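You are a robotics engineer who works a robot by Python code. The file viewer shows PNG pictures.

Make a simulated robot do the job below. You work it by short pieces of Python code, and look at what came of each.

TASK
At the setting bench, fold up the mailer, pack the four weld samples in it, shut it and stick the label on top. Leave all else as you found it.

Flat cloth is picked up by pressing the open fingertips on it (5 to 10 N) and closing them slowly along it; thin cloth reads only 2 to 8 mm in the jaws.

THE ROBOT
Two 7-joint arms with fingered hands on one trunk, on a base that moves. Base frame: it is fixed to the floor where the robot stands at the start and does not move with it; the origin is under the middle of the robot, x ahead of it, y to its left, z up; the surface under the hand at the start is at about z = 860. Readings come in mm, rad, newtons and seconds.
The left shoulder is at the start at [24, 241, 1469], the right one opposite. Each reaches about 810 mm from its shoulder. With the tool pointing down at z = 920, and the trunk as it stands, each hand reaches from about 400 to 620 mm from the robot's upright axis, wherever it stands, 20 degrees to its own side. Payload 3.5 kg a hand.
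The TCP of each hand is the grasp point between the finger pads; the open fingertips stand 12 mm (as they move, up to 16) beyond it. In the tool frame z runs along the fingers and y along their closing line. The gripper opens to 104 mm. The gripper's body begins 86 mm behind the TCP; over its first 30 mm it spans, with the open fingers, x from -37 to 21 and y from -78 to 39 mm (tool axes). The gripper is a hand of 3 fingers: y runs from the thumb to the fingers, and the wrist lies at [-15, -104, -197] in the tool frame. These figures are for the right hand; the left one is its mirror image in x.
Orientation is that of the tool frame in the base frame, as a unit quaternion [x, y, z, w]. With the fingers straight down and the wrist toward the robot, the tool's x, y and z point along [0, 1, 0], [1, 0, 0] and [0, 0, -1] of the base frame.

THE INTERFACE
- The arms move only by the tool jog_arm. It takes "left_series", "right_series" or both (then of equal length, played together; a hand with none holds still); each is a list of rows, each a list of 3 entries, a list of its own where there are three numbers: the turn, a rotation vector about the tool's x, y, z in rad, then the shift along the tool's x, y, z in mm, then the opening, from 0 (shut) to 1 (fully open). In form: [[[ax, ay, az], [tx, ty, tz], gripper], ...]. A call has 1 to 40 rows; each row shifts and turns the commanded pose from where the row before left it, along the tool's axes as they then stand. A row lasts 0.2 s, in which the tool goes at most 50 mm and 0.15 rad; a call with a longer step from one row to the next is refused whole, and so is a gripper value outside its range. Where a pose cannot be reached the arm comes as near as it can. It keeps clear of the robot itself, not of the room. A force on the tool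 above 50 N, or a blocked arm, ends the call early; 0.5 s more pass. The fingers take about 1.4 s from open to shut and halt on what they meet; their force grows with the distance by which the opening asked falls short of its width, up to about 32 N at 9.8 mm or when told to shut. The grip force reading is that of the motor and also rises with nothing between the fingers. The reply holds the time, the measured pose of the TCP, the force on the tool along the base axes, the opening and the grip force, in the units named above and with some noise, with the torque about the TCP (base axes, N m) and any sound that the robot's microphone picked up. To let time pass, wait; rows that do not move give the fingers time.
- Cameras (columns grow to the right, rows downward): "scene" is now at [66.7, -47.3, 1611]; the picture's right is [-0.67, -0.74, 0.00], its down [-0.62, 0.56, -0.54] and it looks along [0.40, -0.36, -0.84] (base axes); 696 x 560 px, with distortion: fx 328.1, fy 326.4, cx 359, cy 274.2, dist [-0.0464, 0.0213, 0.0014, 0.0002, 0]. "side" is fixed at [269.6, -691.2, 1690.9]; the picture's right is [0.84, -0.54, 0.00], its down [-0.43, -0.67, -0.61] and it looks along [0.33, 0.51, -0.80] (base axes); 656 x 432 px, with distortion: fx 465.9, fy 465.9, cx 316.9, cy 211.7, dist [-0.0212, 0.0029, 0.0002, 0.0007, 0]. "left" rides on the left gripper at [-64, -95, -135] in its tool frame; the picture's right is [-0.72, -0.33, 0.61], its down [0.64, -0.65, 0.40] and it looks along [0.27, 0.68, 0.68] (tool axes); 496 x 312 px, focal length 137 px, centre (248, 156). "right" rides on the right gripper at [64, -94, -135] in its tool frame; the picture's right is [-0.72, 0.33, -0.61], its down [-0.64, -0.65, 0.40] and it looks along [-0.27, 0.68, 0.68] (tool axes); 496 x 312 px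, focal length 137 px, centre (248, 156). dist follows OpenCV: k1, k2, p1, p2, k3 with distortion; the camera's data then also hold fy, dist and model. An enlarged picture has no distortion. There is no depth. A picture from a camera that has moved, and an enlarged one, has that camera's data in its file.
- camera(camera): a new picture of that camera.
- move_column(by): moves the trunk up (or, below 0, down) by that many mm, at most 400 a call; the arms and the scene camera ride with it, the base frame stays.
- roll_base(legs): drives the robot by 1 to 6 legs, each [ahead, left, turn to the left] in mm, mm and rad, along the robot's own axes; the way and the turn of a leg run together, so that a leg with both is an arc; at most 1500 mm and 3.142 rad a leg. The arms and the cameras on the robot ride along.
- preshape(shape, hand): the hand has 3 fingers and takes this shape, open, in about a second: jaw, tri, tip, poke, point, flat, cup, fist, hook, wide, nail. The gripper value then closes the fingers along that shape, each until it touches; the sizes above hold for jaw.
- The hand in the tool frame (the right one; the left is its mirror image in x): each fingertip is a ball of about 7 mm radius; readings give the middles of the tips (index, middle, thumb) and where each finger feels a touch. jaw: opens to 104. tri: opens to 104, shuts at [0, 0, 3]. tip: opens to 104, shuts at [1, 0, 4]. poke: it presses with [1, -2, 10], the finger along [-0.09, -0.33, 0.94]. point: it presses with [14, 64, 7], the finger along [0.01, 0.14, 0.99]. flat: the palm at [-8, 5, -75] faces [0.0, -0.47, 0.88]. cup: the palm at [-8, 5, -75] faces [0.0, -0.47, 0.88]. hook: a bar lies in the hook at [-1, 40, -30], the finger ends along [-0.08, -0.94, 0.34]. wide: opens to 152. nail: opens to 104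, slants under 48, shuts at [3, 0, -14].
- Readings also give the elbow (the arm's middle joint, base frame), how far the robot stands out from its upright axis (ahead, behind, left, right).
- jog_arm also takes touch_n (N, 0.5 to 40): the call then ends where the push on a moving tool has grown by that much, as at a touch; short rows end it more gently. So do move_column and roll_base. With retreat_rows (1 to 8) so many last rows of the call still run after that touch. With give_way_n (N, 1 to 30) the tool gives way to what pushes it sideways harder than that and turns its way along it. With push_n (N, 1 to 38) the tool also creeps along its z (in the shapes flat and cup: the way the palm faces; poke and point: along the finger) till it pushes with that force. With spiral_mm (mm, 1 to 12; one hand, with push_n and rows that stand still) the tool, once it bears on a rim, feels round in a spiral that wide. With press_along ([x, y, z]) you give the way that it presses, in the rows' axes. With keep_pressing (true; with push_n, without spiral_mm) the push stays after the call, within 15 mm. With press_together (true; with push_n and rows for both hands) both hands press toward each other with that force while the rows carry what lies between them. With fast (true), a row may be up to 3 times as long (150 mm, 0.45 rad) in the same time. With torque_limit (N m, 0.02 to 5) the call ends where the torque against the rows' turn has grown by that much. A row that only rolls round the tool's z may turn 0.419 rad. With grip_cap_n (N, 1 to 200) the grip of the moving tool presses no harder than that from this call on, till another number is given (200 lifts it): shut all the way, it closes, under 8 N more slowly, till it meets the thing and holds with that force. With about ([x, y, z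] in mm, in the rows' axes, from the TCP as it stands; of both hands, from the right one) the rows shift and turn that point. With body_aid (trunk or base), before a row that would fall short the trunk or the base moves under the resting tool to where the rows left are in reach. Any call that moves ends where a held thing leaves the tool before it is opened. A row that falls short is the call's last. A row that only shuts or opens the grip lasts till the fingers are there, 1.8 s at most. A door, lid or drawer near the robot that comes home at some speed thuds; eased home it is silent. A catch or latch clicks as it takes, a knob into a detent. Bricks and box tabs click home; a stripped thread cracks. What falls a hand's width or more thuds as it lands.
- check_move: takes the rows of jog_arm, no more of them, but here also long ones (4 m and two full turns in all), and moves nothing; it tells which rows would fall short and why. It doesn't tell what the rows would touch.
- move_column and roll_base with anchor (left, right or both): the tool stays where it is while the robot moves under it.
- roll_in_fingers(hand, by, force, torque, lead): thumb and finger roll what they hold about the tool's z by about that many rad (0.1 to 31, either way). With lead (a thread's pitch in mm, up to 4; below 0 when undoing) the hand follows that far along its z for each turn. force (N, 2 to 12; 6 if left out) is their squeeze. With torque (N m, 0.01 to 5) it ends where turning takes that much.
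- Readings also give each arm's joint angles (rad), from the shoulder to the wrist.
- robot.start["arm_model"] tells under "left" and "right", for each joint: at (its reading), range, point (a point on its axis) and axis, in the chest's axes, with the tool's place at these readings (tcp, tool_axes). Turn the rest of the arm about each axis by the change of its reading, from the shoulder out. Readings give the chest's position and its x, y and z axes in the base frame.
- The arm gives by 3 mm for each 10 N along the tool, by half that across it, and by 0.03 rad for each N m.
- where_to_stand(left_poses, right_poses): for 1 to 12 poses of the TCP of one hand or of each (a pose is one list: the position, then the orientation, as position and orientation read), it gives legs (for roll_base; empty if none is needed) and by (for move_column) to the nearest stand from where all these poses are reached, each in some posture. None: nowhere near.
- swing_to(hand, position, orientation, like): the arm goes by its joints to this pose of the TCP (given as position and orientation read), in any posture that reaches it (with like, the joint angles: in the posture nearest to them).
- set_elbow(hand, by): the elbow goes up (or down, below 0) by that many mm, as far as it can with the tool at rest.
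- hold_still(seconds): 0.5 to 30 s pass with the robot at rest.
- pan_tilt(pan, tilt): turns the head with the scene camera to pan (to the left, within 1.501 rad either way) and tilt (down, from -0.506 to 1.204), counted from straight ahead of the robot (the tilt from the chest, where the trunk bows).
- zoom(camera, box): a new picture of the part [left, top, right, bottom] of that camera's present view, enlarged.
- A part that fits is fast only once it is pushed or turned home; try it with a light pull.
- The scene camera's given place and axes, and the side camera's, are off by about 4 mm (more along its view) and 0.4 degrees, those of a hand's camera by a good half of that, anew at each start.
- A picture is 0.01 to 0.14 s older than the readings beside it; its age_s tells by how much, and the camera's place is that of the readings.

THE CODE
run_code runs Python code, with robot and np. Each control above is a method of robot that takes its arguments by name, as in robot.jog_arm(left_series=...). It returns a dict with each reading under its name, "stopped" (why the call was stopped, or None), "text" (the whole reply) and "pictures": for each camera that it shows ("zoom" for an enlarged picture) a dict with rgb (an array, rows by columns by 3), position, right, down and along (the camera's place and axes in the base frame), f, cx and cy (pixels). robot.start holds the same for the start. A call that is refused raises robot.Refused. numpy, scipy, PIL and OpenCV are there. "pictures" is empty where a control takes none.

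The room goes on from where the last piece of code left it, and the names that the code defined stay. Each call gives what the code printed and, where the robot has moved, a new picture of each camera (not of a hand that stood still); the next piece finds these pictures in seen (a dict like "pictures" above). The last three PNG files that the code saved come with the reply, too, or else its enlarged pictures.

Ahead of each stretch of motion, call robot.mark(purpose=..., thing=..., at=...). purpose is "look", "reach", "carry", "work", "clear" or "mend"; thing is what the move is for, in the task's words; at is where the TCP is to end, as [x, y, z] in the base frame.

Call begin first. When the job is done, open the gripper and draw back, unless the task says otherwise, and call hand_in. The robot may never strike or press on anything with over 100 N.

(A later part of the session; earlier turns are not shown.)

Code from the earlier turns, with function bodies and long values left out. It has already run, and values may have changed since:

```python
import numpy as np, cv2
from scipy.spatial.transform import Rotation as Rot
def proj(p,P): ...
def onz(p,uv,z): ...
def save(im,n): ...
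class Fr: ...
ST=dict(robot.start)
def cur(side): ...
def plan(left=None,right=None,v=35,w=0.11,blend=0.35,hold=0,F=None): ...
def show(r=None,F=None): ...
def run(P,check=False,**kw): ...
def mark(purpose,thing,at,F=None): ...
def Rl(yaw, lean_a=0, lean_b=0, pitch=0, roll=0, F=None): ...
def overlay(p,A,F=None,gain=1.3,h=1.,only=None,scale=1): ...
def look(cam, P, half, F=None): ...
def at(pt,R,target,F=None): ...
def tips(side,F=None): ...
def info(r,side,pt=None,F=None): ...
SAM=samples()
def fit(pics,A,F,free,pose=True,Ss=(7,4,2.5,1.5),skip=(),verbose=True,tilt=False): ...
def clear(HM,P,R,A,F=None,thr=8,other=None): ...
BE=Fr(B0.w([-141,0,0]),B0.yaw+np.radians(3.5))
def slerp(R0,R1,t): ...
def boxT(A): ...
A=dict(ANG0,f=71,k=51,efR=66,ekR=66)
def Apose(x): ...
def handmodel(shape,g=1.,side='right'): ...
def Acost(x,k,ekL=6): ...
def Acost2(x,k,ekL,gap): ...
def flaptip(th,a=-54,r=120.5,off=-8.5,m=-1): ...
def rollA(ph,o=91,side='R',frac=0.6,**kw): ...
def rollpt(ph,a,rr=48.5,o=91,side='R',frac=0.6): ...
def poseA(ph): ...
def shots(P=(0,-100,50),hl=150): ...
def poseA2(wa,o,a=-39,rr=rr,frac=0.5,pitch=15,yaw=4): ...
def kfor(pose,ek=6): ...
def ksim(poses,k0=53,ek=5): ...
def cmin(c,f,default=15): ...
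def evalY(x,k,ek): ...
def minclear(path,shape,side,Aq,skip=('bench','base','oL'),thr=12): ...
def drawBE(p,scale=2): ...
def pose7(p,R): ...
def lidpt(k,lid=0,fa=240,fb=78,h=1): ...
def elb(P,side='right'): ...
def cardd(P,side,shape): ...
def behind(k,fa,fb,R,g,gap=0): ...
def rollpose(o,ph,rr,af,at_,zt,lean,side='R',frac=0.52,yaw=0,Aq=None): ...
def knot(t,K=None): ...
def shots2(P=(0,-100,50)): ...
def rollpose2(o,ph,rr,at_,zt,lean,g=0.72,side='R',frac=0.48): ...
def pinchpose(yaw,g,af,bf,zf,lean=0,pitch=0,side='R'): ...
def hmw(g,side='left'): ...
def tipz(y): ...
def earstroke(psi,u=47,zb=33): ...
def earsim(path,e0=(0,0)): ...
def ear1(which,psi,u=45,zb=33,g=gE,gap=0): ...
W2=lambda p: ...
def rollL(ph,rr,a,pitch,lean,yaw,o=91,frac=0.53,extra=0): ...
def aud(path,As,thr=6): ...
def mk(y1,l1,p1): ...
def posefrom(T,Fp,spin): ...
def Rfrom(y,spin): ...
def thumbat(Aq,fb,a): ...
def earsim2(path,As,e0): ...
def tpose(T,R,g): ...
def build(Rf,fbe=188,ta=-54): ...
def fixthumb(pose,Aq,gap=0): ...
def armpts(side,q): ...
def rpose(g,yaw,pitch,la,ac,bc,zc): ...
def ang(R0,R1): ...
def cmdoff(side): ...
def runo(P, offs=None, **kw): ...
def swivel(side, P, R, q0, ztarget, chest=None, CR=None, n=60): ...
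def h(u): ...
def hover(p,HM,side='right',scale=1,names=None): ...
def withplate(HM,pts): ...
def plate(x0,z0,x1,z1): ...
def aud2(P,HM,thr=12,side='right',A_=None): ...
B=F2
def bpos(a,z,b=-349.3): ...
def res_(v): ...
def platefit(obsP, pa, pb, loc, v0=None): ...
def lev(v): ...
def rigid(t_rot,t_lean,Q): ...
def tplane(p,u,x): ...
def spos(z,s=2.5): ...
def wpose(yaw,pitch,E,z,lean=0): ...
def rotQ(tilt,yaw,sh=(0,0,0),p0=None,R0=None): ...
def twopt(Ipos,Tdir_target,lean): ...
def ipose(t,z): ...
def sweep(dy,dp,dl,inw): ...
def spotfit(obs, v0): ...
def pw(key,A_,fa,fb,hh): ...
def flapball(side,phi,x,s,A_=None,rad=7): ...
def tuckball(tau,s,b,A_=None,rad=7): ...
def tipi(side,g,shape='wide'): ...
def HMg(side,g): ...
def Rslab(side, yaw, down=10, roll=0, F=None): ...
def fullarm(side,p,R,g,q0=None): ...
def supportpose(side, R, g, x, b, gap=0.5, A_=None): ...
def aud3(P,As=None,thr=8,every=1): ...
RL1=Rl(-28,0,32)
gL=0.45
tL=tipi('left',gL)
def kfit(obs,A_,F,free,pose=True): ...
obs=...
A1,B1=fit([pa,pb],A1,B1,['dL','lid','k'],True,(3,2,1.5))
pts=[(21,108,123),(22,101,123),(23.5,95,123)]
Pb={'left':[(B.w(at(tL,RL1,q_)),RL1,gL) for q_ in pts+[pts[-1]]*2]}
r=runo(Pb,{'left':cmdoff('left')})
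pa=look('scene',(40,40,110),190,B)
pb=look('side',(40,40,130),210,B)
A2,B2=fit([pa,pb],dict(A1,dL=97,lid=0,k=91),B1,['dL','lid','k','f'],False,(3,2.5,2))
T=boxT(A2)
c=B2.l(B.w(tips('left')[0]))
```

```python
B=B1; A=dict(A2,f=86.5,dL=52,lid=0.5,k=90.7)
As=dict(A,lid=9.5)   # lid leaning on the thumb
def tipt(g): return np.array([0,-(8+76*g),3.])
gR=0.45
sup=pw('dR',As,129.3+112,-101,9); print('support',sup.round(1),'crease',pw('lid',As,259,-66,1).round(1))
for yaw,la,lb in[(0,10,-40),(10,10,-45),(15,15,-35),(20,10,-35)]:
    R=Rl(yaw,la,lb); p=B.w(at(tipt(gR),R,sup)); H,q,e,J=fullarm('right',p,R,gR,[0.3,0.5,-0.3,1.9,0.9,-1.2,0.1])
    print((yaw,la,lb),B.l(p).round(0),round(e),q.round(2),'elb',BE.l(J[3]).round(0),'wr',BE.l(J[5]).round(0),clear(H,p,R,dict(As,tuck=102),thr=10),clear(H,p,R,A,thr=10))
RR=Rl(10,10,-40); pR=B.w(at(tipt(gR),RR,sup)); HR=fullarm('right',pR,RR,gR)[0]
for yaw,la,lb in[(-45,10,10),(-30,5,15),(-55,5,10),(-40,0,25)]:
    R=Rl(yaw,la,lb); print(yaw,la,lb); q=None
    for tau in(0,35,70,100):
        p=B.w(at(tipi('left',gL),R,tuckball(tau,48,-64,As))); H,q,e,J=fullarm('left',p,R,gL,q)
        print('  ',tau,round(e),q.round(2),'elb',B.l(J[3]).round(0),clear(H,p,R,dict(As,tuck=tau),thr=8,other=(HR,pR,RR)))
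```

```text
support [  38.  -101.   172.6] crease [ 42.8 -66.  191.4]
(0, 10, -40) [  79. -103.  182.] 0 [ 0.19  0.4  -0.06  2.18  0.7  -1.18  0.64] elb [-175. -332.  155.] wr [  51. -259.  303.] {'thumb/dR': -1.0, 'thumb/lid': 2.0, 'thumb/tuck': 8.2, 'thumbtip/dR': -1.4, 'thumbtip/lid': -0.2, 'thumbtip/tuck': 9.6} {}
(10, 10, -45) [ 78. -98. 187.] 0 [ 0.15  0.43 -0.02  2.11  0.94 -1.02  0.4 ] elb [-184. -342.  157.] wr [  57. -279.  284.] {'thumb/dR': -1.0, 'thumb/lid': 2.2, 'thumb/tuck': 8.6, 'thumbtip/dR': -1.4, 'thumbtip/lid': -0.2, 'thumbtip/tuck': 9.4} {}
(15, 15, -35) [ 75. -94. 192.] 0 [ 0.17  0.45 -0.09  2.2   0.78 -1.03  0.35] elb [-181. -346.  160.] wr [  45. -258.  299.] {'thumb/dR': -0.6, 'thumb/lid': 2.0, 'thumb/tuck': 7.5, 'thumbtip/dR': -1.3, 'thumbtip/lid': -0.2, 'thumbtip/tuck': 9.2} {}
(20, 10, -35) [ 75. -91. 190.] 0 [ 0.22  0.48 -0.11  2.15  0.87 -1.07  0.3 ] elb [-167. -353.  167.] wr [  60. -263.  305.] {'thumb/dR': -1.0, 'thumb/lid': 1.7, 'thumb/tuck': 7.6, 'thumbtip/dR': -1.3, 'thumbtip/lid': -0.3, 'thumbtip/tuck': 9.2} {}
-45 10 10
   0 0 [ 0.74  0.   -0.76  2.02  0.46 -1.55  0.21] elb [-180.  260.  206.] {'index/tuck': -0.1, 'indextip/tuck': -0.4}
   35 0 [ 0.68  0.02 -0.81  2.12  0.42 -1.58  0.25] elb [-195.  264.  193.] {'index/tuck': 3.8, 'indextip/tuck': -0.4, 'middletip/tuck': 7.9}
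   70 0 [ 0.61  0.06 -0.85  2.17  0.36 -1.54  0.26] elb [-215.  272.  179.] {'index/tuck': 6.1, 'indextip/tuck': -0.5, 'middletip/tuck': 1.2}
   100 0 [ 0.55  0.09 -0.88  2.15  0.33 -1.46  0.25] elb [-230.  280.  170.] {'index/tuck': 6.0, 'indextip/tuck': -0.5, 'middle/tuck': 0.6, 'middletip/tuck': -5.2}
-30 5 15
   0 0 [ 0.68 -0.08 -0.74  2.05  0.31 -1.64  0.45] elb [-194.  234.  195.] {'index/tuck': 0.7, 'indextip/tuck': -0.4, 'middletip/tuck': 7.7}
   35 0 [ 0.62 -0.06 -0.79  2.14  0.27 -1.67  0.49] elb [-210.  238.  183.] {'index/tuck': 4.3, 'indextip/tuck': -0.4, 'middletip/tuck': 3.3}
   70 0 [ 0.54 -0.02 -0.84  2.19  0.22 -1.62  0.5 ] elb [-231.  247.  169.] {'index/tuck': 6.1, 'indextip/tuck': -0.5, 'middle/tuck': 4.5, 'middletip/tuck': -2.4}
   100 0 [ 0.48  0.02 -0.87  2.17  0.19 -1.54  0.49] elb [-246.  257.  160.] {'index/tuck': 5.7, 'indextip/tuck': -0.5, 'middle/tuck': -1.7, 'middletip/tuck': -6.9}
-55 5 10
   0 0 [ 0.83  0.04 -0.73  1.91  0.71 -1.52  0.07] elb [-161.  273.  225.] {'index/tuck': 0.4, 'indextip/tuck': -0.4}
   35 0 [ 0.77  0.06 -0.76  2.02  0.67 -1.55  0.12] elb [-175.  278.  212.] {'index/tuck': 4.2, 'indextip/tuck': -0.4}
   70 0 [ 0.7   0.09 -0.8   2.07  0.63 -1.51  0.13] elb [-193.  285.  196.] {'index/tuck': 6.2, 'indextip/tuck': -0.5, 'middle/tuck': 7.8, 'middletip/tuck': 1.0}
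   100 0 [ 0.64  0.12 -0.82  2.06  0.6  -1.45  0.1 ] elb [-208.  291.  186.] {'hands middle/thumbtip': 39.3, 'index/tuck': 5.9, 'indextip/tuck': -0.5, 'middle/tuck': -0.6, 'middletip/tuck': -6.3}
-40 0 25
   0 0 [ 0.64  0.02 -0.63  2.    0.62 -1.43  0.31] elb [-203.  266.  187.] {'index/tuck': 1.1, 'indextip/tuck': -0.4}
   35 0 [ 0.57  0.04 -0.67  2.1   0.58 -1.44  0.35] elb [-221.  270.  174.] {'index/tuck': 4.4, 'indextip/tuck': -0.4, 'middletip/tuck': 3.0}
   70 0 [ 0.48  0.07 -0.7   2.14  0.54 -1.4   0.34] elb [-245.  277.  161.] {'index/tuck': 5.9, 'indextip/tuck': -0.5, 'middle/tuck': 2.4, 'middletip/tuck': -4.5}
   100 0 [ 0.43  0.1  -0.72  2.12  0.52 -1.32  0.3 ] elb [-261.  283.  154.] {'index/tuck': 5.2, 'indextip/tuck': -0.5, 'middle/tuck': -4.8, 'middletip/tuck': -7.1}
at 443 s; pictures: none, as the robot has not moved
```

```python
RT0=Rl(-45,3,6); 
tb0=tuckball(0,48,-64,A); print(tb0)
WL=[(at(tL,RL1,flapball('left',75,62,37)),RL1),(at(tL,RL1,flapball('left',40,70,42)+[0,6,0]),RL1),(at(tL,slerp(RL1,RT0,.25),(62,152,205)),slerp(RL1,RT0,.25)),(at(tL,slerp(RL1,RT0,.55),(84,95,272)),slerp(RL1,RT0,.55)),(at(tL,RT0,(88,-45,270)),RT0),(at(tL,RT0,tb0+[9,0,0]),RT0),(at(tL,RT0,tb0+[3,0,0]),RT0)]
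pR0,RR0=cur('right'); l0=B.l(pR0); pRs=B.l(pR)
WR=[(l0+[-3,0,40],RR0,0.3),((-8,-25,115),slerp(RR0,RR,.2),0.3),((12,-110,195),slerp(RR0,RR,.7),0.36),((55,-140,222),RR,gR),(pRs+[2,-22,28],RR,gR),(pRs,RR,gR)]
P=plan(left=WL,right=WR,v=30)
aud3(P,[dict(A,dL=max(52,100-22*i)) for i in range(len(P['left']))],thr=12); run(P,check=True)
```

```text
[ 70.0095 -64.     241.6239]
0 l [ -2. 134. 115.] e0 q4 2.04 q6 -1.14 {'indextip/dL': 10.8} | r [ 2. 17. 32.] e0 q4 1.92 q6 -1.57 {'middle/k': 5.4, 'middle/lid': 4.3}
1 l [  6. 155. 121.] e0 q4 2.01 q6 -1.15 {} | r [ 0. 16. 54.] e0 q4 1.98 q6 -1.64 {'middle/lid': 6.0}
2 l [ 16. 168. 142.] e0 q4 2.01 q6 -1.21 {} | r [-2.  5. 76.] e0 q4 2.09 q6 -1.67 {'middle/lid': 8.5}
3 l [ 23. 173. 169.] e0 q4 2.02 q6 -1.29 {} | r [ -5. -11.  96.] e0 q4 2.20 q6 -1.68 {'middle/lid': 11.2}
4 l [ 31. 173. 195.] e0 q4 2.03 q6 -1.36 {} | r [ -6. -27. 116.] e0 q4 2.30 q6 -1.68 {'middle/lid': 11.9}
5 l [ 39. 161. 219.] e0 q4 2.03 q6 -1.43 {} | r [ -3. -45. 134.] e0 q4 2.38 q6 -1.64 {'middle/lid': 8.5}
6 l [ 46. 145. 240.] e0 q4 2.01 q6 -1.48 {} | r [  1. -64. 151.] e0 q4 2.44 q6 -1.58 {'middle/dR': 10.5, 'middle/lid': 3.7, 'middle/tuck': 4.8}
7 l [ 53. 125. 258.] e0 q4 1.99 q6 -1.53 {} | r [  5. -82. 169.] e0 q4 2.47 q6 -1.52 {'middle/dR': 3.8, 'middle/lid': 2.1, 'middle/tuck': 2.9}
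8 l [ 57.  98. 266.] e0 q4 1.96 q6 -1.56 {} | r [  10. -100.  186.] e0 q4 2.48 q6 -1.44 {'index/lid': 10.9, 'index/tuck': 9.0, 'indextip/lid': 11.7, 'indextip/tuck': 11.8, 'middle/dR': 6.4, 'middle/lid': 7.0, 'middle/tuck': 10.9, 'middletip/dR': 9.0, 'middletip/lid': 10.8}
9 l [ 58.  70. 267.] e0 q4 1.93 q6 -1.57 {} | r [  22. -117.  201.] e0 q4 2.43 q6 -1.35 {'index/tuck': 9.1, 'indextip/lid': 10.3, 'indextip/tuck': 6.6, 'middletip/dR': 11.7}
10 l [ 60.  42. 268.] e0 q4 1.89 q6 -1.58 {} | r [  40. -129.  212.] e0 q4 2.35 q6 -1.25 {}
11 l [ 62.  14. 268.] e0 q4 1.83 q6 -1.58 {} | r [  61. -135.  220.] e0 q4 2.24 q6 -1.19 {}
12 l [ 62. -13. 264.] e0 q4 1.78 q6 -1.58 {} | r [  78. -118.  212.] e0 q4 2.18 q6 -1.17 {}
13 l [ 56. -27. 246.] e0 q4 1.77 q6 -1.54 {'index/tuck': 10.9, 'indextip/tuck': 10.5} | r [  78. -104.  196.] e0 q4 2.16 q6 -1.13 {}
14 l [ 48. -30. 240.] e0 q4 1.80 q6 -1.55 {'index/tuck': 2.7, 'indextip/tuck': 2.6} | r [ 78. -97. 187.] e0 q4 2.15 q6 -1.11 {}
15 rows; every row is in reach
left fingertips at the last pose, as now bent (base frame): [[495.0, -476.0, 1101.0], [511.0, -468.0, 1100.0], [465.0, -398.0, 1092.0]]
right fingertips at the last pose, as now bent (base frame): [[525.0, -506.0, 1051.0], [526.0, -520.0, 1041.0], [461.0, -500.0, 1031.0]]
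at 443 s; pictures: scene, side
```

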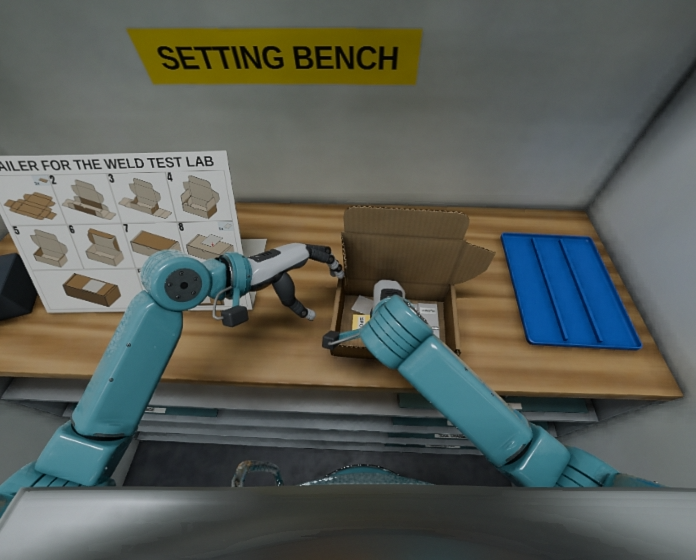

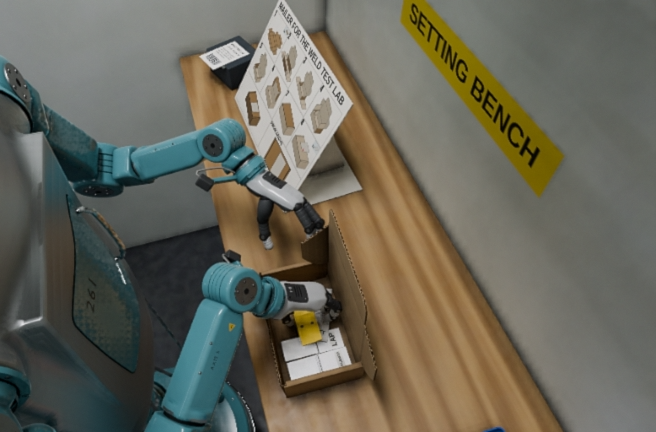

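```python
WR=[(l0+[-5,0,38],RR0,0.32),((-12,-22,108),slerp(RR0,RR,.15),0.2),((-6,-130,140),slerp(RR0,RR,.6),0.2),((25,-165,205),slerp(RR0,RR,.9),0.3),((70,-145,224),RR,gR),(pRs+[2,-20,26],RR,gR),(pRs,RR,gR)]
P=plan(left=WL,right=WR,v=30)
aud3(P,[dict(A,dL=max(52,100-22*i)) for i in range(len(P['left']))],thr=12)
```

```text
0 l [ -2. 134. 115.] e0 q4 2.04 q6 -1.14 {'indextip/dL': 10.8} | r [ 1. 17. 34.] e0 q4 1.93 q6 -1.58 {'middle/k': 6.7, 'middle/lid': 4.9}
1 l [  6. 155. 121.] e0 q4 2.01 q6 -1.15 {} | r [-2. 15. 58.] e0 q4 2.00 q6 -1.65 {'middle/lid': 8.3}
2 l [ 16. 168. 142.] e0 q4 2.01 q6 -1.21 {} | r [-7. -2. 82.] e0 q4 2.13 q6 -1.69 {}
3 l [ 23. 173. 169.] e0 q4 2.02 q6 -1.29 {} | r [-11. -21. 103.] e0 q4 2.26 q6 -1.70 {}
4 l [ 31. 173. 195.] e0 q4 2.03 q6 -1.36 {} | r [-11. -48. 116.] e0 q4 2.36 q6 -1.63 {}
5 l [ 39. 161. 219.] e0 q4 2.03 q6 -1.43 {} | r [ -9. -76. 124.] e0 q4 2.43 q6 -1.51 {}
6 l [ 46. 145. 240.] e0 q4 2.01 q6 -1.48 {} | r [  -7. -104.  132.] e0 q4 2.46 q6 -1.36 {}
7 l [ 53. 125. 258.] e0 q4 1.99 q6 -1.53 {} | r [  -3. -129.  146.] e0 q4 2.46 q6 -1.22 {}
8 l [ 57.  98. 266.] e0 q4 1.96 q6 -1.56 {} | r [   8. -145.  168.] e0 q4 2.43 q6 -1.13 {}
9 l [ 58.  70. 267.] e0 q4 1.93 q6 -1.57 {} | r [  19. -158.  192.] e0 q4 2.38 q6 -1.06 {'wall': (-417, -306)}
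10 l [ 60.  42. 268.] e0 q4 1.89 q6 -1.58 {} | r [  40. -158.  211.] e0 q4 2.30 q6 -1.03 {'wall': (-420, -319)}
11 l [ 62.  14. 268.] e0 q4 1.83 q6 -1.58 {} | r [  65. -147.  221.] e0 q4 2.22 q6 -1.02 {}
12 l [ 62. -13. 264.] e0 q4 1.78 q6 -1.58 {} | r [  78. -123.  215.] e0 q4 2.18 q6 -1.02 {}
13 l [ 56. -27. 246.] e0 q4 1.77 q6 -1.54 {'index/tuck': 10.9, 'indextip/tuck': 10.5} | r [  79. -105.  197.] e0 q4 2.16 q6 -0.99 {}
14 l [ 48. -30. 240.] e0 q4 1.80 q6 -1.55 {'index/tuck': 2.7, 'indextip/tuck': 2.6} | r [ 78. -97. 187.] e0 q4 2.15 q6 -0.98 {}
at 443 s; pictures: none, as the robot has not moved
```

```python
WR=[(l0+[-5,0,38],RR0,0.32),((-12,-22,108),slerp(RR0,RR,.15),0.2),((-7,-118,142),slerp(RR0,RR,.55),0.2),((24,-152,207),slerp(RR0,RR,.85),0.3),((70,-140,224),RR,gR),(pRs+[2,-20,26],RR,gR),(pRs,RR,gR)]
P=plan(left=WL,right=WR,v=28)
aud3({'right':P['right']},thr=10); print(elb(P).min(0))
mark('reach','mailer: tuck flap',WL[-1][0],B)
r=runo(P,{'right':cmdoff('right'),'left':cmdoff('left')}); show(r); info(r,'left'); info(r,'right')
pa=look('scene',(30,0,110),200,B); pb=look('side',(30,0,130),220,B)
A2,B2=fit([pa,pb],A,B,['dL','lid','k','f'],True,(4,3,2)); print(B.l(B2.o).round(1),np.degrees(B2.yaw-B.yaw))
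save(overlay(pa,A2,B2,only=['dL','dR','tuck','lid','k','f']),'a.png'); save(overlay(pb,A2,B2,only=['dL','dR','lid','k','tuck','f']),'b.png')
```

```text
0 r [ 1. 17. 32.] e0 q4 1.92 q6 -1.57 {'middle/k': 6.0, 'middle/lid': 4.8}
1 r [-2. 16. 54.] e0 q4 1.99 q6 -1.64 {'middle/lid': 7.6}
2 r [-6.  3. 77.] e0 q4 2.10 q6 -1.68 {}
3 r [-10. -13.  97.] e0 q4 2.21 q6 -1.70 {}
4 r [-11. -35. 112.] e0 q4 2.32 q6 -1.67 {}
5 r [-10. -59. 121.] e0 q4 2.40 q6 -1.59 {}
6 r [ -9. -84. 130.] e0 q4 2.45 q6 -1.49 {}
7 r [  -6. -108.  140.] e0 q4 2.47 q6 -1.37 {}
8 r [   1. -126.  158.] e0 q4 2.47 q6 -1.27 {}
9 r [  11. -137.  179.] e0 q4 2.44 q6 -1.22 {}
10 r [  22. -148.  200.] e0 q4 2.40 q6 -1.16 {}
11 r [  43. -147.  214.] e0 q4 2.31 q6 -1.12 {}
12 r [  67. -140.  222.] e0 q4 2.22 q6 -1.08 {}
13 r [  78. -119.  213.] e0 q4 2.18 q6 -1.07 {}
14 r [  78. -105.  196.] e0 q4 2.16 q6 -1.04 {}
15 r [ 78. -97. 187.] e0 q4 2.15 q6 -1.02 {}
[-227.6684 -402.0391  135.2229]
left [ 46.9 -30.5 240.9] F [ 0.3 -0.6 -1.1] w 68.7 gf 0.0 elb [-125.  294.  280.] q [ 1.07  0.11 -0.95  1.8   0.75 -1.45  0.4 ]
right [ 81.2 -97.9 184.8] F [0.  0.9 0. ] w 67.1 gf 0.1 elb [-263. -354.  171.] q [ 0.2   0.51 -0.11  2.13  0.85 -1.03  0.51]
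left tips [[71.2, -63.9, 242.4], [84.4, -52.1, 241.2], [18.4, -0.6, 232.9]] touch None meanF None 
right tips [[119.2, -85.7, 196.8], [123.4, -98.3, 186.2], [41.7, -101.5, 170.9]] touch None meanF None 
fit n 154 med 0.55 pose in B0 [-30.2 -16. ] yaw -0.18 {'dL': 51.5, 'lid': 2.6, 'k': 87.5, 'f': 90.8}
[-4.2 -1.9  0. ] -0.2441371461311648
at 447 s; pictures: scene, right, left, side, a.png, b.png
```

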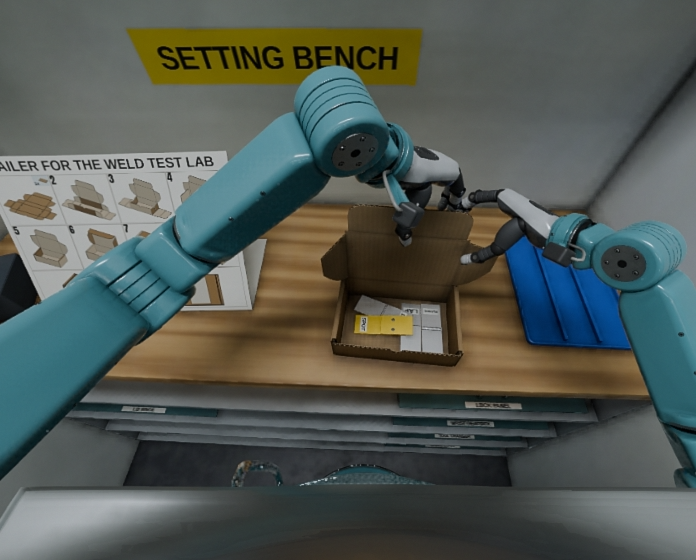

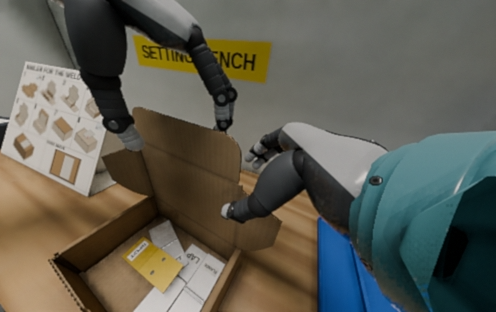

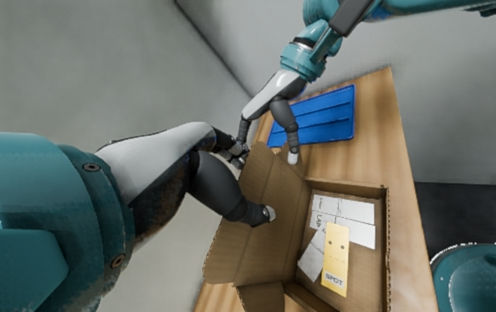

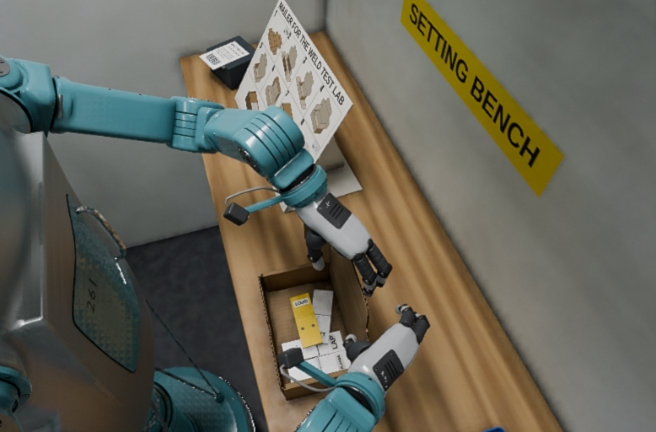

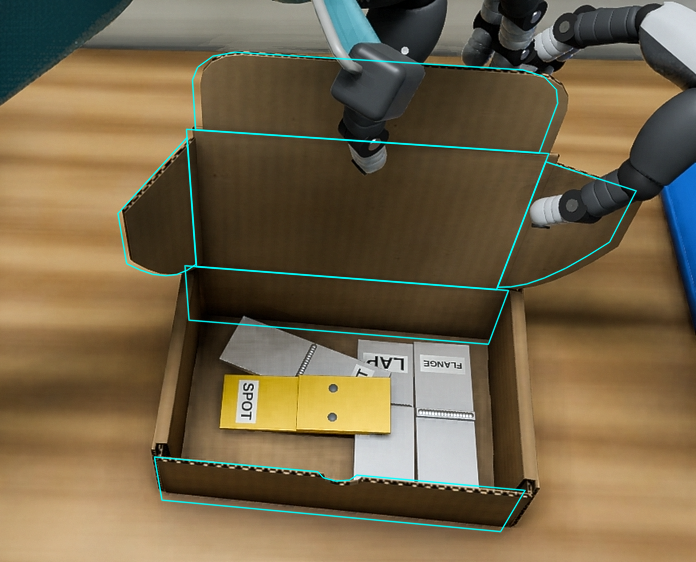

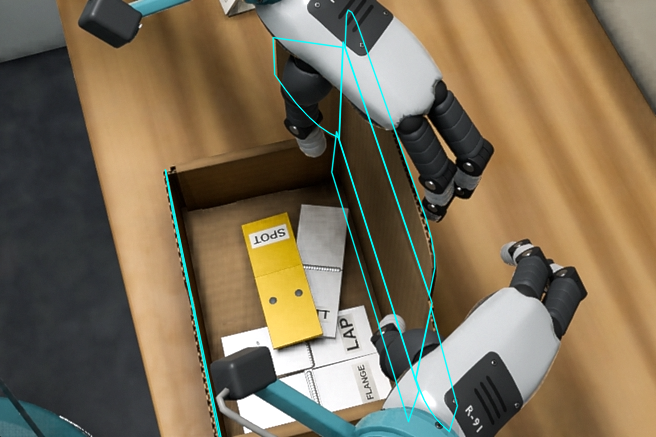

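```python
obs=[(pa,'lid',(259,97),(195,133)),(pa,'lid',(259,-97),(558,157)),(pa,'f',(-129.5,104.5),(156,459)),(pa,'f',(-129.5,-104.5),(529,493)),(pa,'f',(-119,0),(340,480)),(pa,'dL',(234,150.5),(123,212)),(pa,'k',(66.5,-100),(492,345)),(pa,'k',(66.5,100),(203,322)),
(pb,'f',(-129.5,104.5),(167,171))]
A2,B2=kfit(obs,A,B,['dL','lid','k','f'])
pr=look('right',(30,0,110),260,B); pl=look('left',(30,0,110),260,B)
A2,B2=fit([pa,pb,pr,pl],A2,B2,['dL','lid','k','f'],True,(2.5,2,1.5)); print(B.l(B2.o).round(1),np.degrees(B2.yaw-B.yaw))
ks=['dL','dR','tuck','lid','k','f','sL','sR']
save(overlay(pa,A2,B2,only=ks),'a.png'); save(overlay(pr,A2,B2,only=ks,scale=1.5),'b.png'); save(overlay(pl,A2,B2,only=ks,scale=1.5),'c.png')
print(proj(pa,B.w(tips('right')[2])),proj(pa,B.w(tips('left')[2])), B.l(ST['chest position']))
```

```text
res [-0. -1. -0.  1.  2. -2.  1.  0.  0.  1. -0.  0. -3.  1. -1. -1. -0.  1.] {'dL': np.float64(49.3), 'lid': np.float64(5.5), 'k': np.float64(86.0), 'f': np.float64(91.0)} [-4.8 -5.7  0. ] -1.0
fit n 277 med 0.29 pose in B0 [-31.3 -19.5] yaw -0.6 {'dL': 47.9, 'lid': 1.5, 'k': 88.2, 'f': 91.8}
[-5.3 -5.5  0. ] -0.6688301202756567
[545.8565 213.3521] [368.3773 155.9274] [-382.7266   18.6848  430.6   ]
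at 447 s; pictures: a.png, b.png, c.png
```

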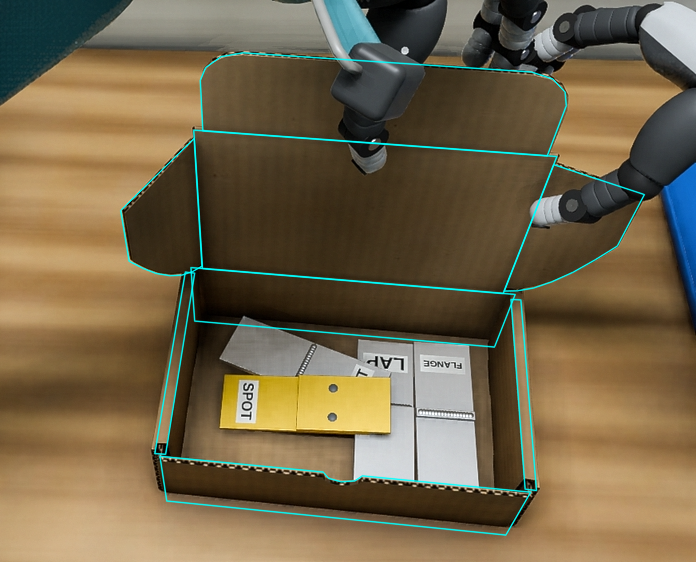

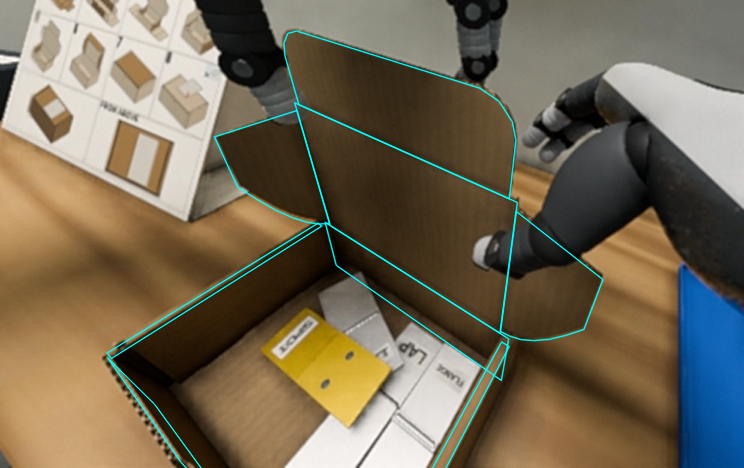

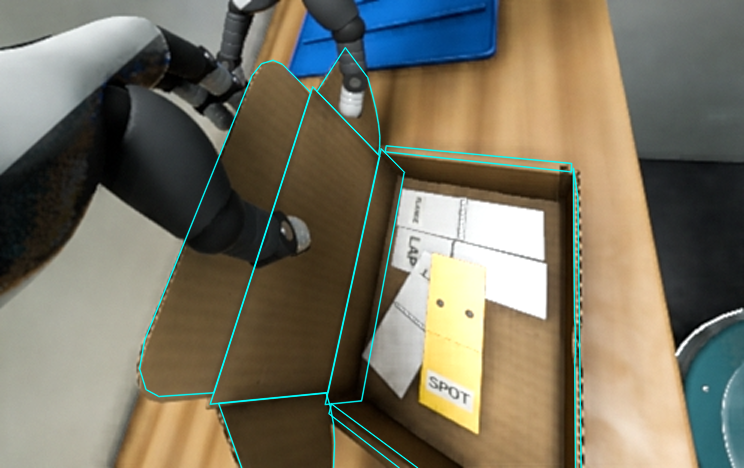

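```python
pa2=look('scene',(0,0,30),135,B); pb2=look('side',(0,0,30),160,B)
print(set(s[0] for s in SAM if not s[4]))
save(np.clip(pa2['rgb']*1.3,0,255).astype(np.uint8),'a.png'); save(np.clip(pb2['rgb']*1.3,0,255).astype(np.uint8),'b.png')
```

```text
{'iL', 'efR', 'k', 'oR', 'lid', 'base', 'f', 'iR', 'tuck', 'efL', 'dL', 'sR', 'ekR', 'sL', 'oL', 'ekL', 'dR'}
at 447 s; pictures: a.png, b.png
```

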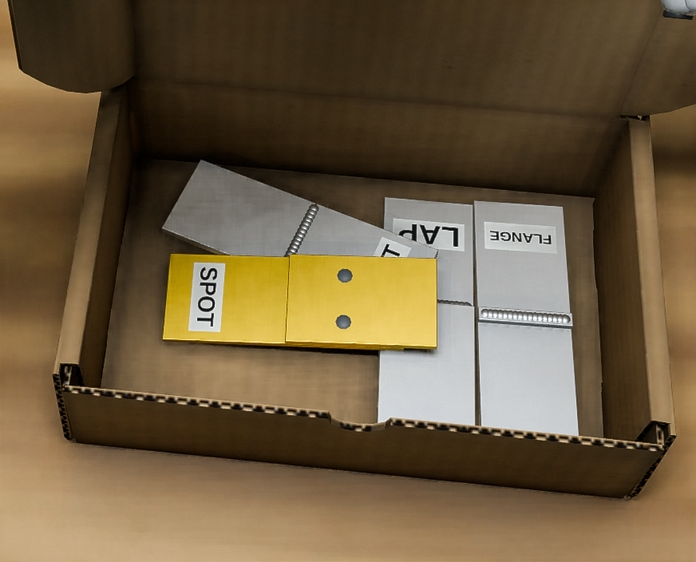

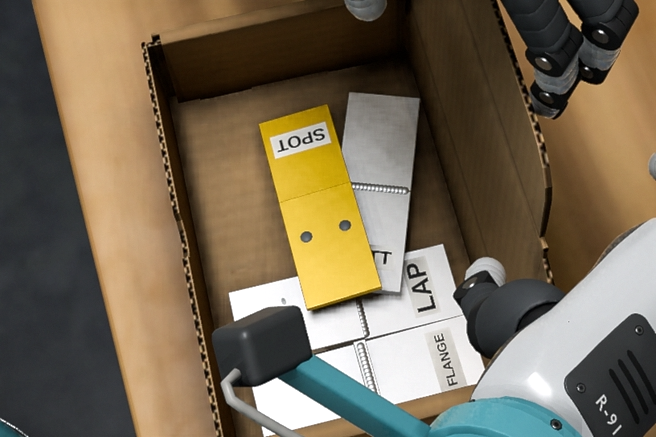

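```python
for n,p_,uv,z in[('FL bottom',pa2,(73,441),0),('FR bottom',pa2,(630,497),0),('floor BR',pa2,(594,197),2),('floor BL',pa2,(135,157),2),('top FL',pa2,(64,388),63.5),('top FR',pa2,(662,449),63.5),('side floor FL',pb2,(177,101),2),('side floor BL',pb2,(411,62),2),('side top FL',pb2,(145,44),63.5),('sR front',pa2,(662,424),65.5),('sL front',pa2,(70,365),65.5),('sR back',pa2,(637,119),65.5)]:
    print(n,B.l(onz(p_,uv,860+z)).round(1))
```

```text
FL bottom [-64.3 102.3   0. ]
FR bottom [ -67.  -113.1    0. ]
floor BR [  65. -107.    2.]
floor BL [67.6 93.   2. ]
top FL [-70.  100.4  63.5]
top FR [ -73.5 -109.4   63.5]
side floor FL [-58.7  97.3   2. ]
side floor BL [68.3 88.1  2. ]
side top FL [-69.3 100.1  63.5]
sR front [ -65.1 -109.6   65.5]
sL front [-61.9  99.2  65.5]
sR back [  63.4 -110.8   65.5]
at 447 s; pictures: none, as the robot has not moved
```

```python
Bn=Fr(B.w((-0.5,-5.6,0))[:2],B.yaw-np.radians(0.7))
A2,_=fit([pa,pb,pr,pl],dict(A2,k=91,lid=0,f=85),Bn,['dL','lid','k','f'],False,(2.5,2,1.5))
B=Bn; A=dict(A2,dL=48); print('BE',BE.l(B.o).round(1),np.degrees(B.yaw-BE.yaw))
print(tips('left'),tips('right'))
T=boxT(A); 
for s_,i,k in(('left',0,'tuck'),('right',2,'lid')): print(s_,(np.linalg.inv(T[k])@np.r_[tips(s_)[i],1])[:3].round(1))
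As=dict(A,k=91,lid=9); print(pw('dR',As,129.3+112,-101,9), pw('lid',As,259,-64,1))
```

```text
fit n 275 med 0.52 pose in B0 [-26.5 -19.6] yaw -0.63 {'dL': 48.5, 'lid': -2.6, 'k': 92.4, 'f': 84.9}
BE [113.1 -26.6   0. ] -4.130870763264757
[[ 72.4 -57.4 242.4]
 [ 85.4 -45.5 241.2]
 [ 18.8   5.3 232.9]] [[120.6 -78.7 196.8]
 [125.  -91.2 186.2]
 [ 43.4 -95.4 170.9]]
left [308.  -57.4  -6.7]
right [236.4 -95.4  22. ]
[  38.0769 -101.      172.6997] [ 42.8818 -64.     191.52  ]
at 447 s; pictures: none, as the robot has not moved
```

```python
def RTk(tau): return Rl(-45,3+30*np.clip(tau/100,0,1),6-3*np.clip(tau/100,0,1))
seq=[(0.5,1),(4,2),(8,3),(9,11),(9,22),(9,33),(9,44)]
PL=[(B.w(at(tL,RTk(t),tuckball(t,48,-59,dict(As,lid=l_)))),RTk(t),gL) for l_,t in seq]
pR1,RR1=cur('right'); dR=B.R@(np.array([38.3,-100,173])-tips('right')[2])
PR=[(pR1+dR*min(1,(i+1)/2),RR1,gR) for i in range(len(PL))]
P={'left':PL+[PL[-1]]*2,'right':PR+[PR[-1]]*2}
aud3(P,[dict(As,lid=l_,tuck=t) for l_,t in seq+[seq[-1]]*2],thr=6,every=3)
mark('work','mailer: tuck flap',at(tL,RTk(100),tuckball(100,48,-59,As)),B)
r=run(P); show(r); info(r,'left'); info(r,'right')
pa=look('scene',(30,0,110),200,B); pb=look('side',(30,0,130),220,B); pr=look('right',(30,0,110),260,B); pl=look('left',(30,0,110),260,B)
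A2,B2=fit([pa,pb,pr,pl],dict(As,tuck=44),B,['tuck','lid'],True,(5,3,2)); print(B.l(B2.o).round(1),np.degrees(B2.yaw-B.yaw))
save(overlay(pa,A2,B2,only=ks),'a.png'); save(overlay(pr,A2,B2,only=ks,scale=1.5),'b.png')
```

```text
0 l [ 43. -25. 240.] e0 q4 1.83 q6 -1.46 {'index/tuck': -0.2, 'indextip/tuck': -0.4} | r [ 80. -94. 186.] e0 q4 2.14 q6 -1.03 {}
3 l [  8. -25. 237.] e0 q4 2.00 q6 -1.51 {'index/tuck': 1.7, 'indextip/tuck': -0.4} | r [ 78. -96. 187.] e0 q4 2.15 q6 -1.03 {'thumb/dR': -1.0, 'thumb/lid': 1.4, 'thumbtip/dR': -1.3, 'thumbtip/lid': -0.6}
6 l [-15. -25. 220.] e0 q4 2.17 q6 -1.49 {'index/tuck': 4.1, 'indextip/tuck': -0.4} | r [ 78. -96. 187.] e0 q4 2.15 q6 -1.03 {'thumb/dR': -1.0, 'thumb/lid': 1.4, 'thumbtip/dR': -1.3, 'thumbtip/lid': -0.6}
8 l [-15. -25. 220.] e0 q4 2.17 q6 -1.49 {'index/tuck': 4.1, 'indextip/tuck': -0.4} | r [ 78. -96. 187.] e0 q4 2.15 q6 -1.03 {'thumb/dR': -1.0, 'thumb/lid': 1.4, 'thumbtip/dR': -1.3, 'thumbtip/lid': -0.6}
   left_mean force: [3.82, -1.5, 4.4]
   left_touch: [[-8.6, 40.1, 5.8], -, -]
   right_mean force: [-4.63, 2.05, -1.84]
   right_touch: [-, -, [-0.3, -38.0, 3.2]]
left [-14.4 -26.4 222.1] F [ 4.8 -0.9  4.2] w 69.0 gf 0.1 elb [-152.  316.  248.] q [ 0.95  0.19 -1.12  2.17  0.41 -1.49  0.55]
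right [ 75.4 -94.6 186.8] F [-4.7  1.  -3.7] w 67.9 gf 0.0 elb [-265. -358.  170.] q [ 0.18  0.52 -0.1   2.15  0.86 -1.03  0.52]
left tips [[11.3, -60.9, 228.7], [22.2, -47.9, 230.6], [-40.6, 3.6, 208.2]] touch [[-8.6, 40.1, 5.8], None, None] meanF [ 4.1  -0.17  4.4 ] 
right tips [[113.2, -81.9, 198.7], [117.5, -94.4, 188.0], [34.3, -99.4, 172.8]] touch [None, None, [-0.3, -38.0, 3.2]] meanF [-5.05  0.43 -1.84] 
fit n 165 med 0.95 pose in B0 [-27.9 -20.3] yaw 0.69 {'tuck': 33.3, 'lid': 10.9}
[-1.4 -0.7  0. ] 1.3251385247921288
at 449 s; pictures: scene, right, left, side, a.png, b.png
```

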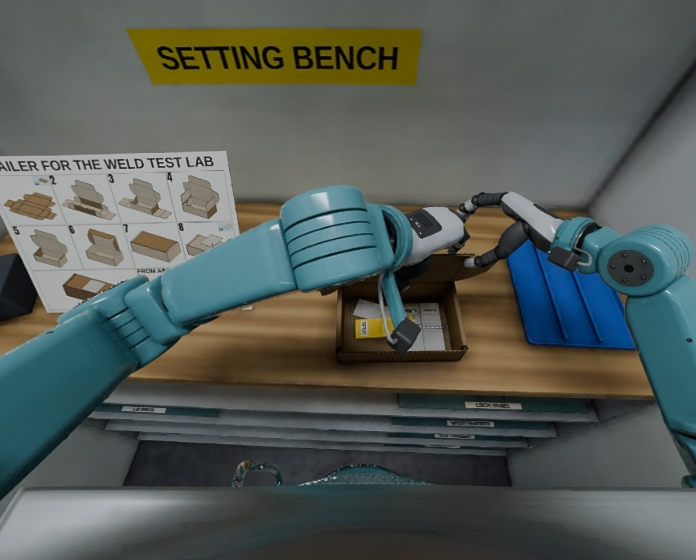

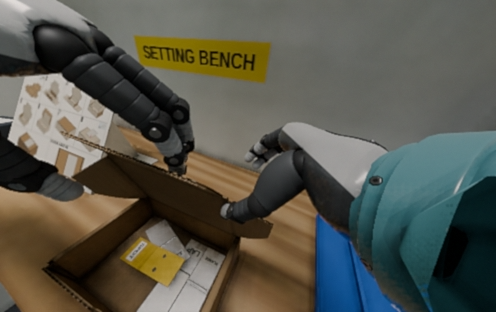

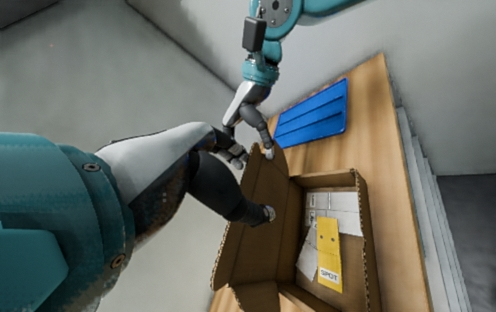

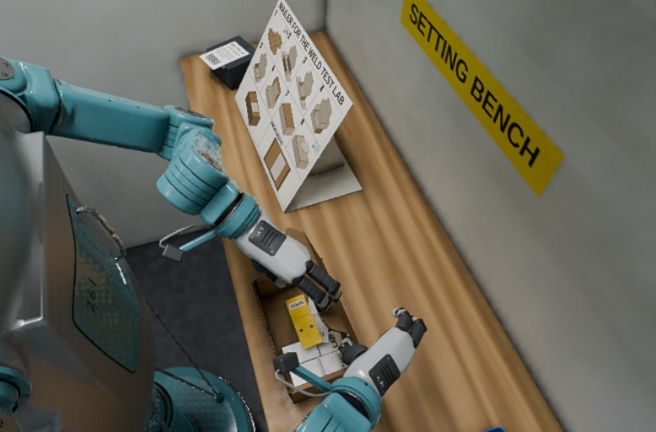

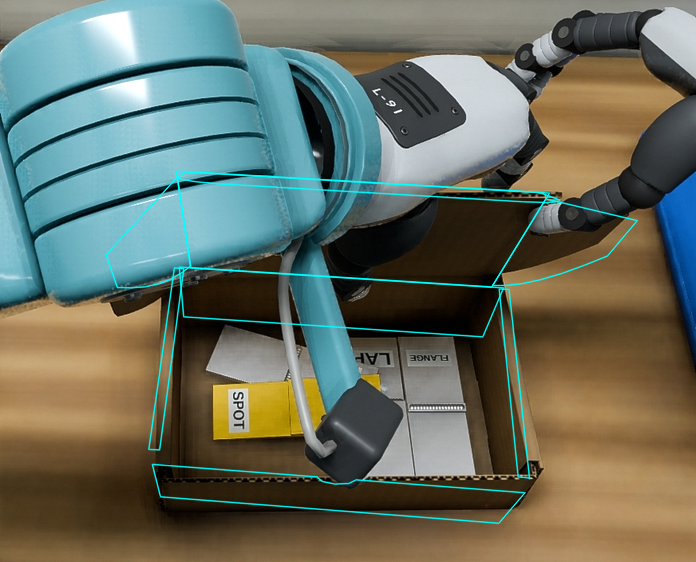

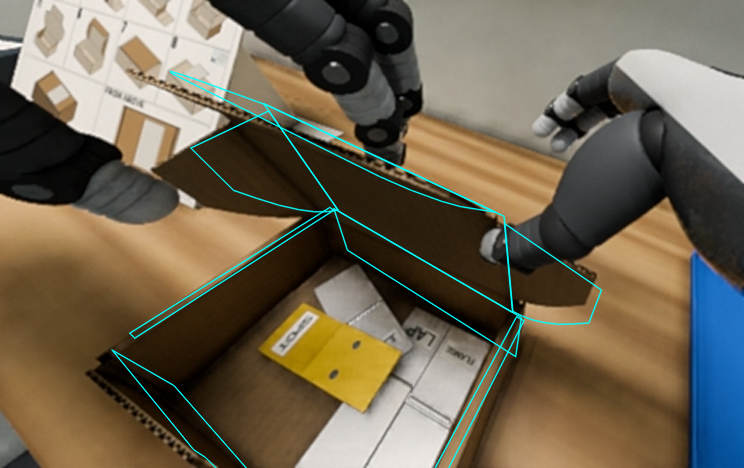

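```python
obs=[(pa,'f',(-129.5,-104.5),(534,477)),(pa,'f',(-66.5,-104.5),(510,512)),(pa,'f',(-66.5,104.5),(170,510)),(pa,'f',(-129.5,104.5),(161,478)),(pa,'lid',(259,-97),(561,196)),(pa,'dL',(187,150.5),(116,314)),
(pr,'f',(-129.5,104.5),(88/1.5,372/1.5)),(pr,'tuck',(316.5,72),(132/1.5,72/1.5)),(pr,'dL',(234,150.5),(156/1.5,170/1.5)),(pr,'dR',(234,-150.5),(596/1.5,274/1.5)),(pr,'dR',(187,-150.5),(586/1.5,303/1.5))]
A2,B2=kfit(obs,dict(As,tuck=30,lid=12),B,['tuck','lid','k','dR'])
A2,B2=fit([pa,pb,pr,pl],A2,B2,['tuck','lid','k','dR'],True,(3,2,1.5)); print(B.l(B2.o).round(1),np.degrees(B2.yaw-B.yaw))
save(overlay(pa,A2,B2,only=ks),'a.png'); save(overlay(pr,A2,B2,only=ks,scale=1.5),'b.png'); save(overlay(pl,A2,B2,only=ks,scale=1.5),'c.png')
T=boxT(A2)
for s_,i,k in(('left',0,'tuck'),('right',2,'lid')): print(s_,(np.linalg.inv(T[k])@np.r_[tips(s_,B2)[i],1])[:3].round(1))
```

```text
res [ 1.  1. -2. -1. -0.  1.  1.  1. -8.  1. -1. -0.  2.  0.  1.  1. -1. -1.  1.  1.  1. -0.] {'tuck': np.float64(21.7), 'lid': np.float64(14.8), 'k': np.float64(91.4), 'dR': np.float64(-3.9)} [-2.  -1.6  0. ] 6.2
fit n 160 med 0.48 pose in B0 [-29.5 -21.1] yaw 6.24 {'tuck': 19.6, 'lid': 11.2, 'k': 93.8, 'dR': -1.2}
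[-3.  -1.5  0. ] 6.867237905570821
left [304.  -60.6  -3.9]
right [ 244.3 -101.7    8.5]
at 449 s; pictures: a.png, b.png, c.png
```

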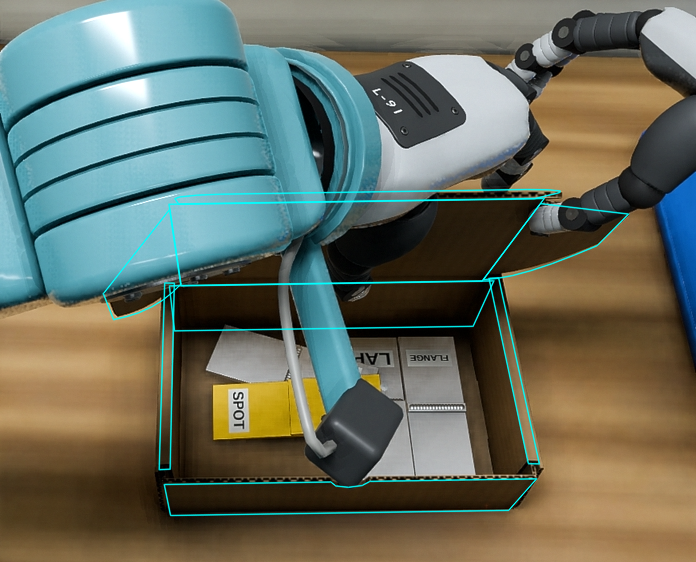

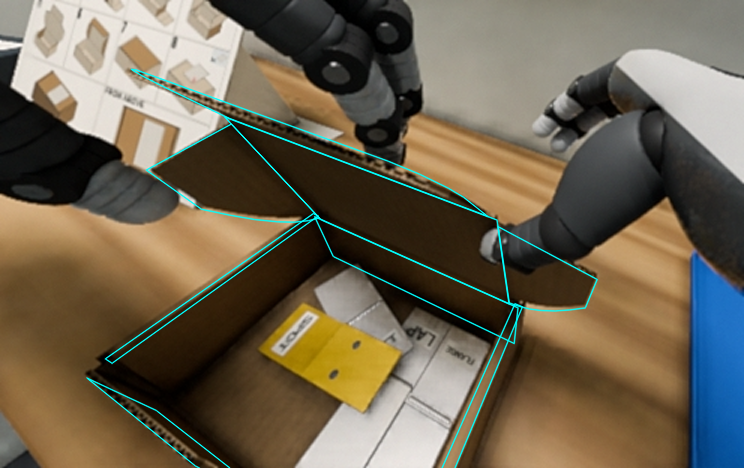

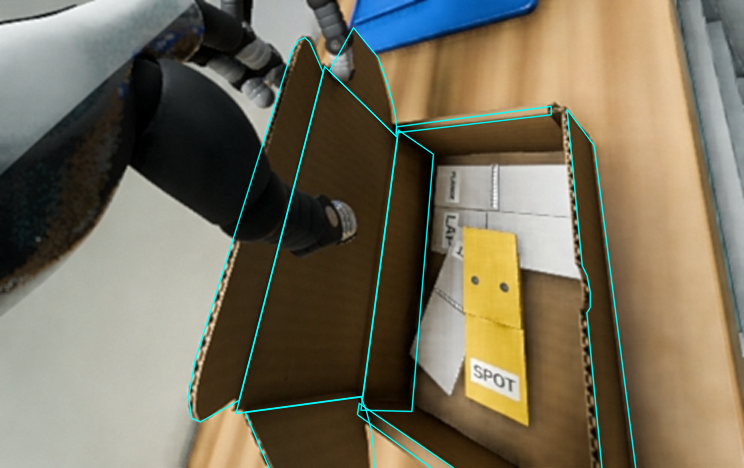

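```python
B=B2; A=dict(A2,tuck=22,dR=0); As=dict(A)
offL=cmdoff('left'); offR=cmdoff('right'); print((offL@B.R).round(1),(offR@B.R).round(1))
pL,RLn=cur('left'); pR1,RR1=cur('right')
tLn=np.array(ST['left_fingertips'][0]); print(tLn,tL,ST['right_fingertips'][2])
T=boxT(A); cL=(np.linalg.inv(T['tuck'])@np.r_[tips('left')[0],1])[:3]; cR=(np.linalg.inv(T['lid'])@np.r_[tips('right')[2],1])[:3]; print(cL,cR)
def Lpose(tau,b,s=45,h_=None):
    R=B.R@Rot.from_euler('y',-0.3*(tau-22),degrees=True).as_matrix()@B.R.T@RLn
    Tt=boxT(dict(As,tuck=tau))['tuck']; T0=boxT(As)['tuck']
    o=B.R@Tt[:3,:3]@T0[:3,:3].T@B.R.T@offL
    return (B.w(at(tLn,R,pw('tuck',dict(As,tuck=tau),259+s,b,cL[2])))+o,R,gL)
def Rpose(x,b): return (pR1+offR+B.R@(pw('lid',As,129.3+x,b,cR[2])-tips('right')[2]),RR1,gR)
x0=cR[0]-129.3
seq=[(22,-65,x0-3,-99),(24,-70,x0-7,-95),(29,-74,x0-10,-91),(37,-76,x0-12,-88),(46,-76,x0-13,-87),(55,-76,x0-14,-87)]
P={'left':[Lpose(t,b,cL[0]-259) for t,b,_,_ in seq],'right':[Rpose(x,b) for _,_,x,b in seq]}
for s_ in P: P[s_]+=[P[s_][-1]]*2
aud3(P,[dict(As,tuck=t) for t,*_ in seq+[seq[-1]]*2],thr=6,every=2)
print(clear(HMg('right',gR),*P['right'][-1][:2],dict(As,tuck=95),thr=8),clear(HMg('left',gL),*Lpose(95,-76)[:2],dict(As,tuck=95),thr=8,other=(HMg('right',gR),*P['right'][-1][:2])))
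```

```text
[-1.4  1.4 -2.5] [ 2.  -0.9  1.2]
[-5.5 43.   4. ] [-6.  41.2  3.5] [-0.3, -43.6, 2.8]
[303.7228 -60.6     -5.7174] [ 244.3027 -101.7       8.5113]
0 l [-16. -26. 220.] e0 q4 2.16 q6 -1.48 {'index/tuck': -2.8, 'indextip/tuck': -5.6} | r [  69. -100.  185.] e0 q4 2.15 q6 -1.03 {'thumb/dR': -5.2, 'thumb/lid': -1.9, 'thumbtip/dR': -5.5, 'thumbtip/lid': -4.5}
2 l [-20. -35. 216.] e0 q4 2.16 q6 -1.48 {'index/tuck': -2.2, 'indextip/tuck': -5.5, 'middletip/tuck': 5.7} | r [ 71. -92. 178.] e0 q4 2.14 q6 -1.02 {'thumb/dR': -4.9, 'thumb/lid': -5.2, 'thumb/tuck': 5.8, 'thumbtip/dR': -2.5, 'thumbtip/lid': -5.5}
4 l [-28. -37. 204.] e0 q4 2.20 q6 -1.46 {'hands indextip/thumb': 37.6, 'index/tuck': -0.8, 'indextip/tuck': -5.3, 'middletip/tuck': 4.1} | r [ 72. -88. 175.] e0 q4 2.13 q6 -1.02 {'thumb/dR': -4.7, 'thumb/lid': -5.2, 'thumb/tuck': 4.2, 'thumbtip/dR': 1.2, 'thumbtip/lid': -5.5}
6 l [-31. -37. 198.] e0 q4 2.21 q6 -1.44 {'hands indextip/thumb': 38.0, 'index/tuck': -0.1, 'indextip/tuck': -5.2, 'middletip/tuck': 3.1} | r [ 72. -88. 174.] e0 q4 2.13 q6 -1.01 {'thumb/dR': -4.9, 'thumb/lid': -5.2, 'thumb/tuck': 4.7, 'thumbtip/dR': 1.2, 'thumbtip/lid': -5.5}
7 l [-31. -37. 198.] e0 q4 2.21 q6 -1.44 {'hands indextip/thumb': 38.0, 'index/tuck': -0.1, 'indextip/tuck': -5.2, 'middletip/tuck': 3.1} | r [ 72. -88. 174.] e0 q4 2.13 q6 -1.01 {'thumb/dR': -4.9, 'thumb/lid': -5.2, 'thumb/tuck': 4.7, 'thumbtip/dR': 1.2, 'thumbtip/lid': -5.5}
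{'thumb/dR': -4.9, 'thumb/lid': -5.2, 'thumb/tuck': 3.5, 'thumbtip/dR': 1.2, 'thumbtip/lid': -5.5} {'hands middletip/thumb': 31.9, 'index/tuck': 2.1, 'indextip/tuck': -4.5, 'middle/tuck': 4.6, 'middletip/tuck': -2.1}
at 449 s; pictures: scene, side
```

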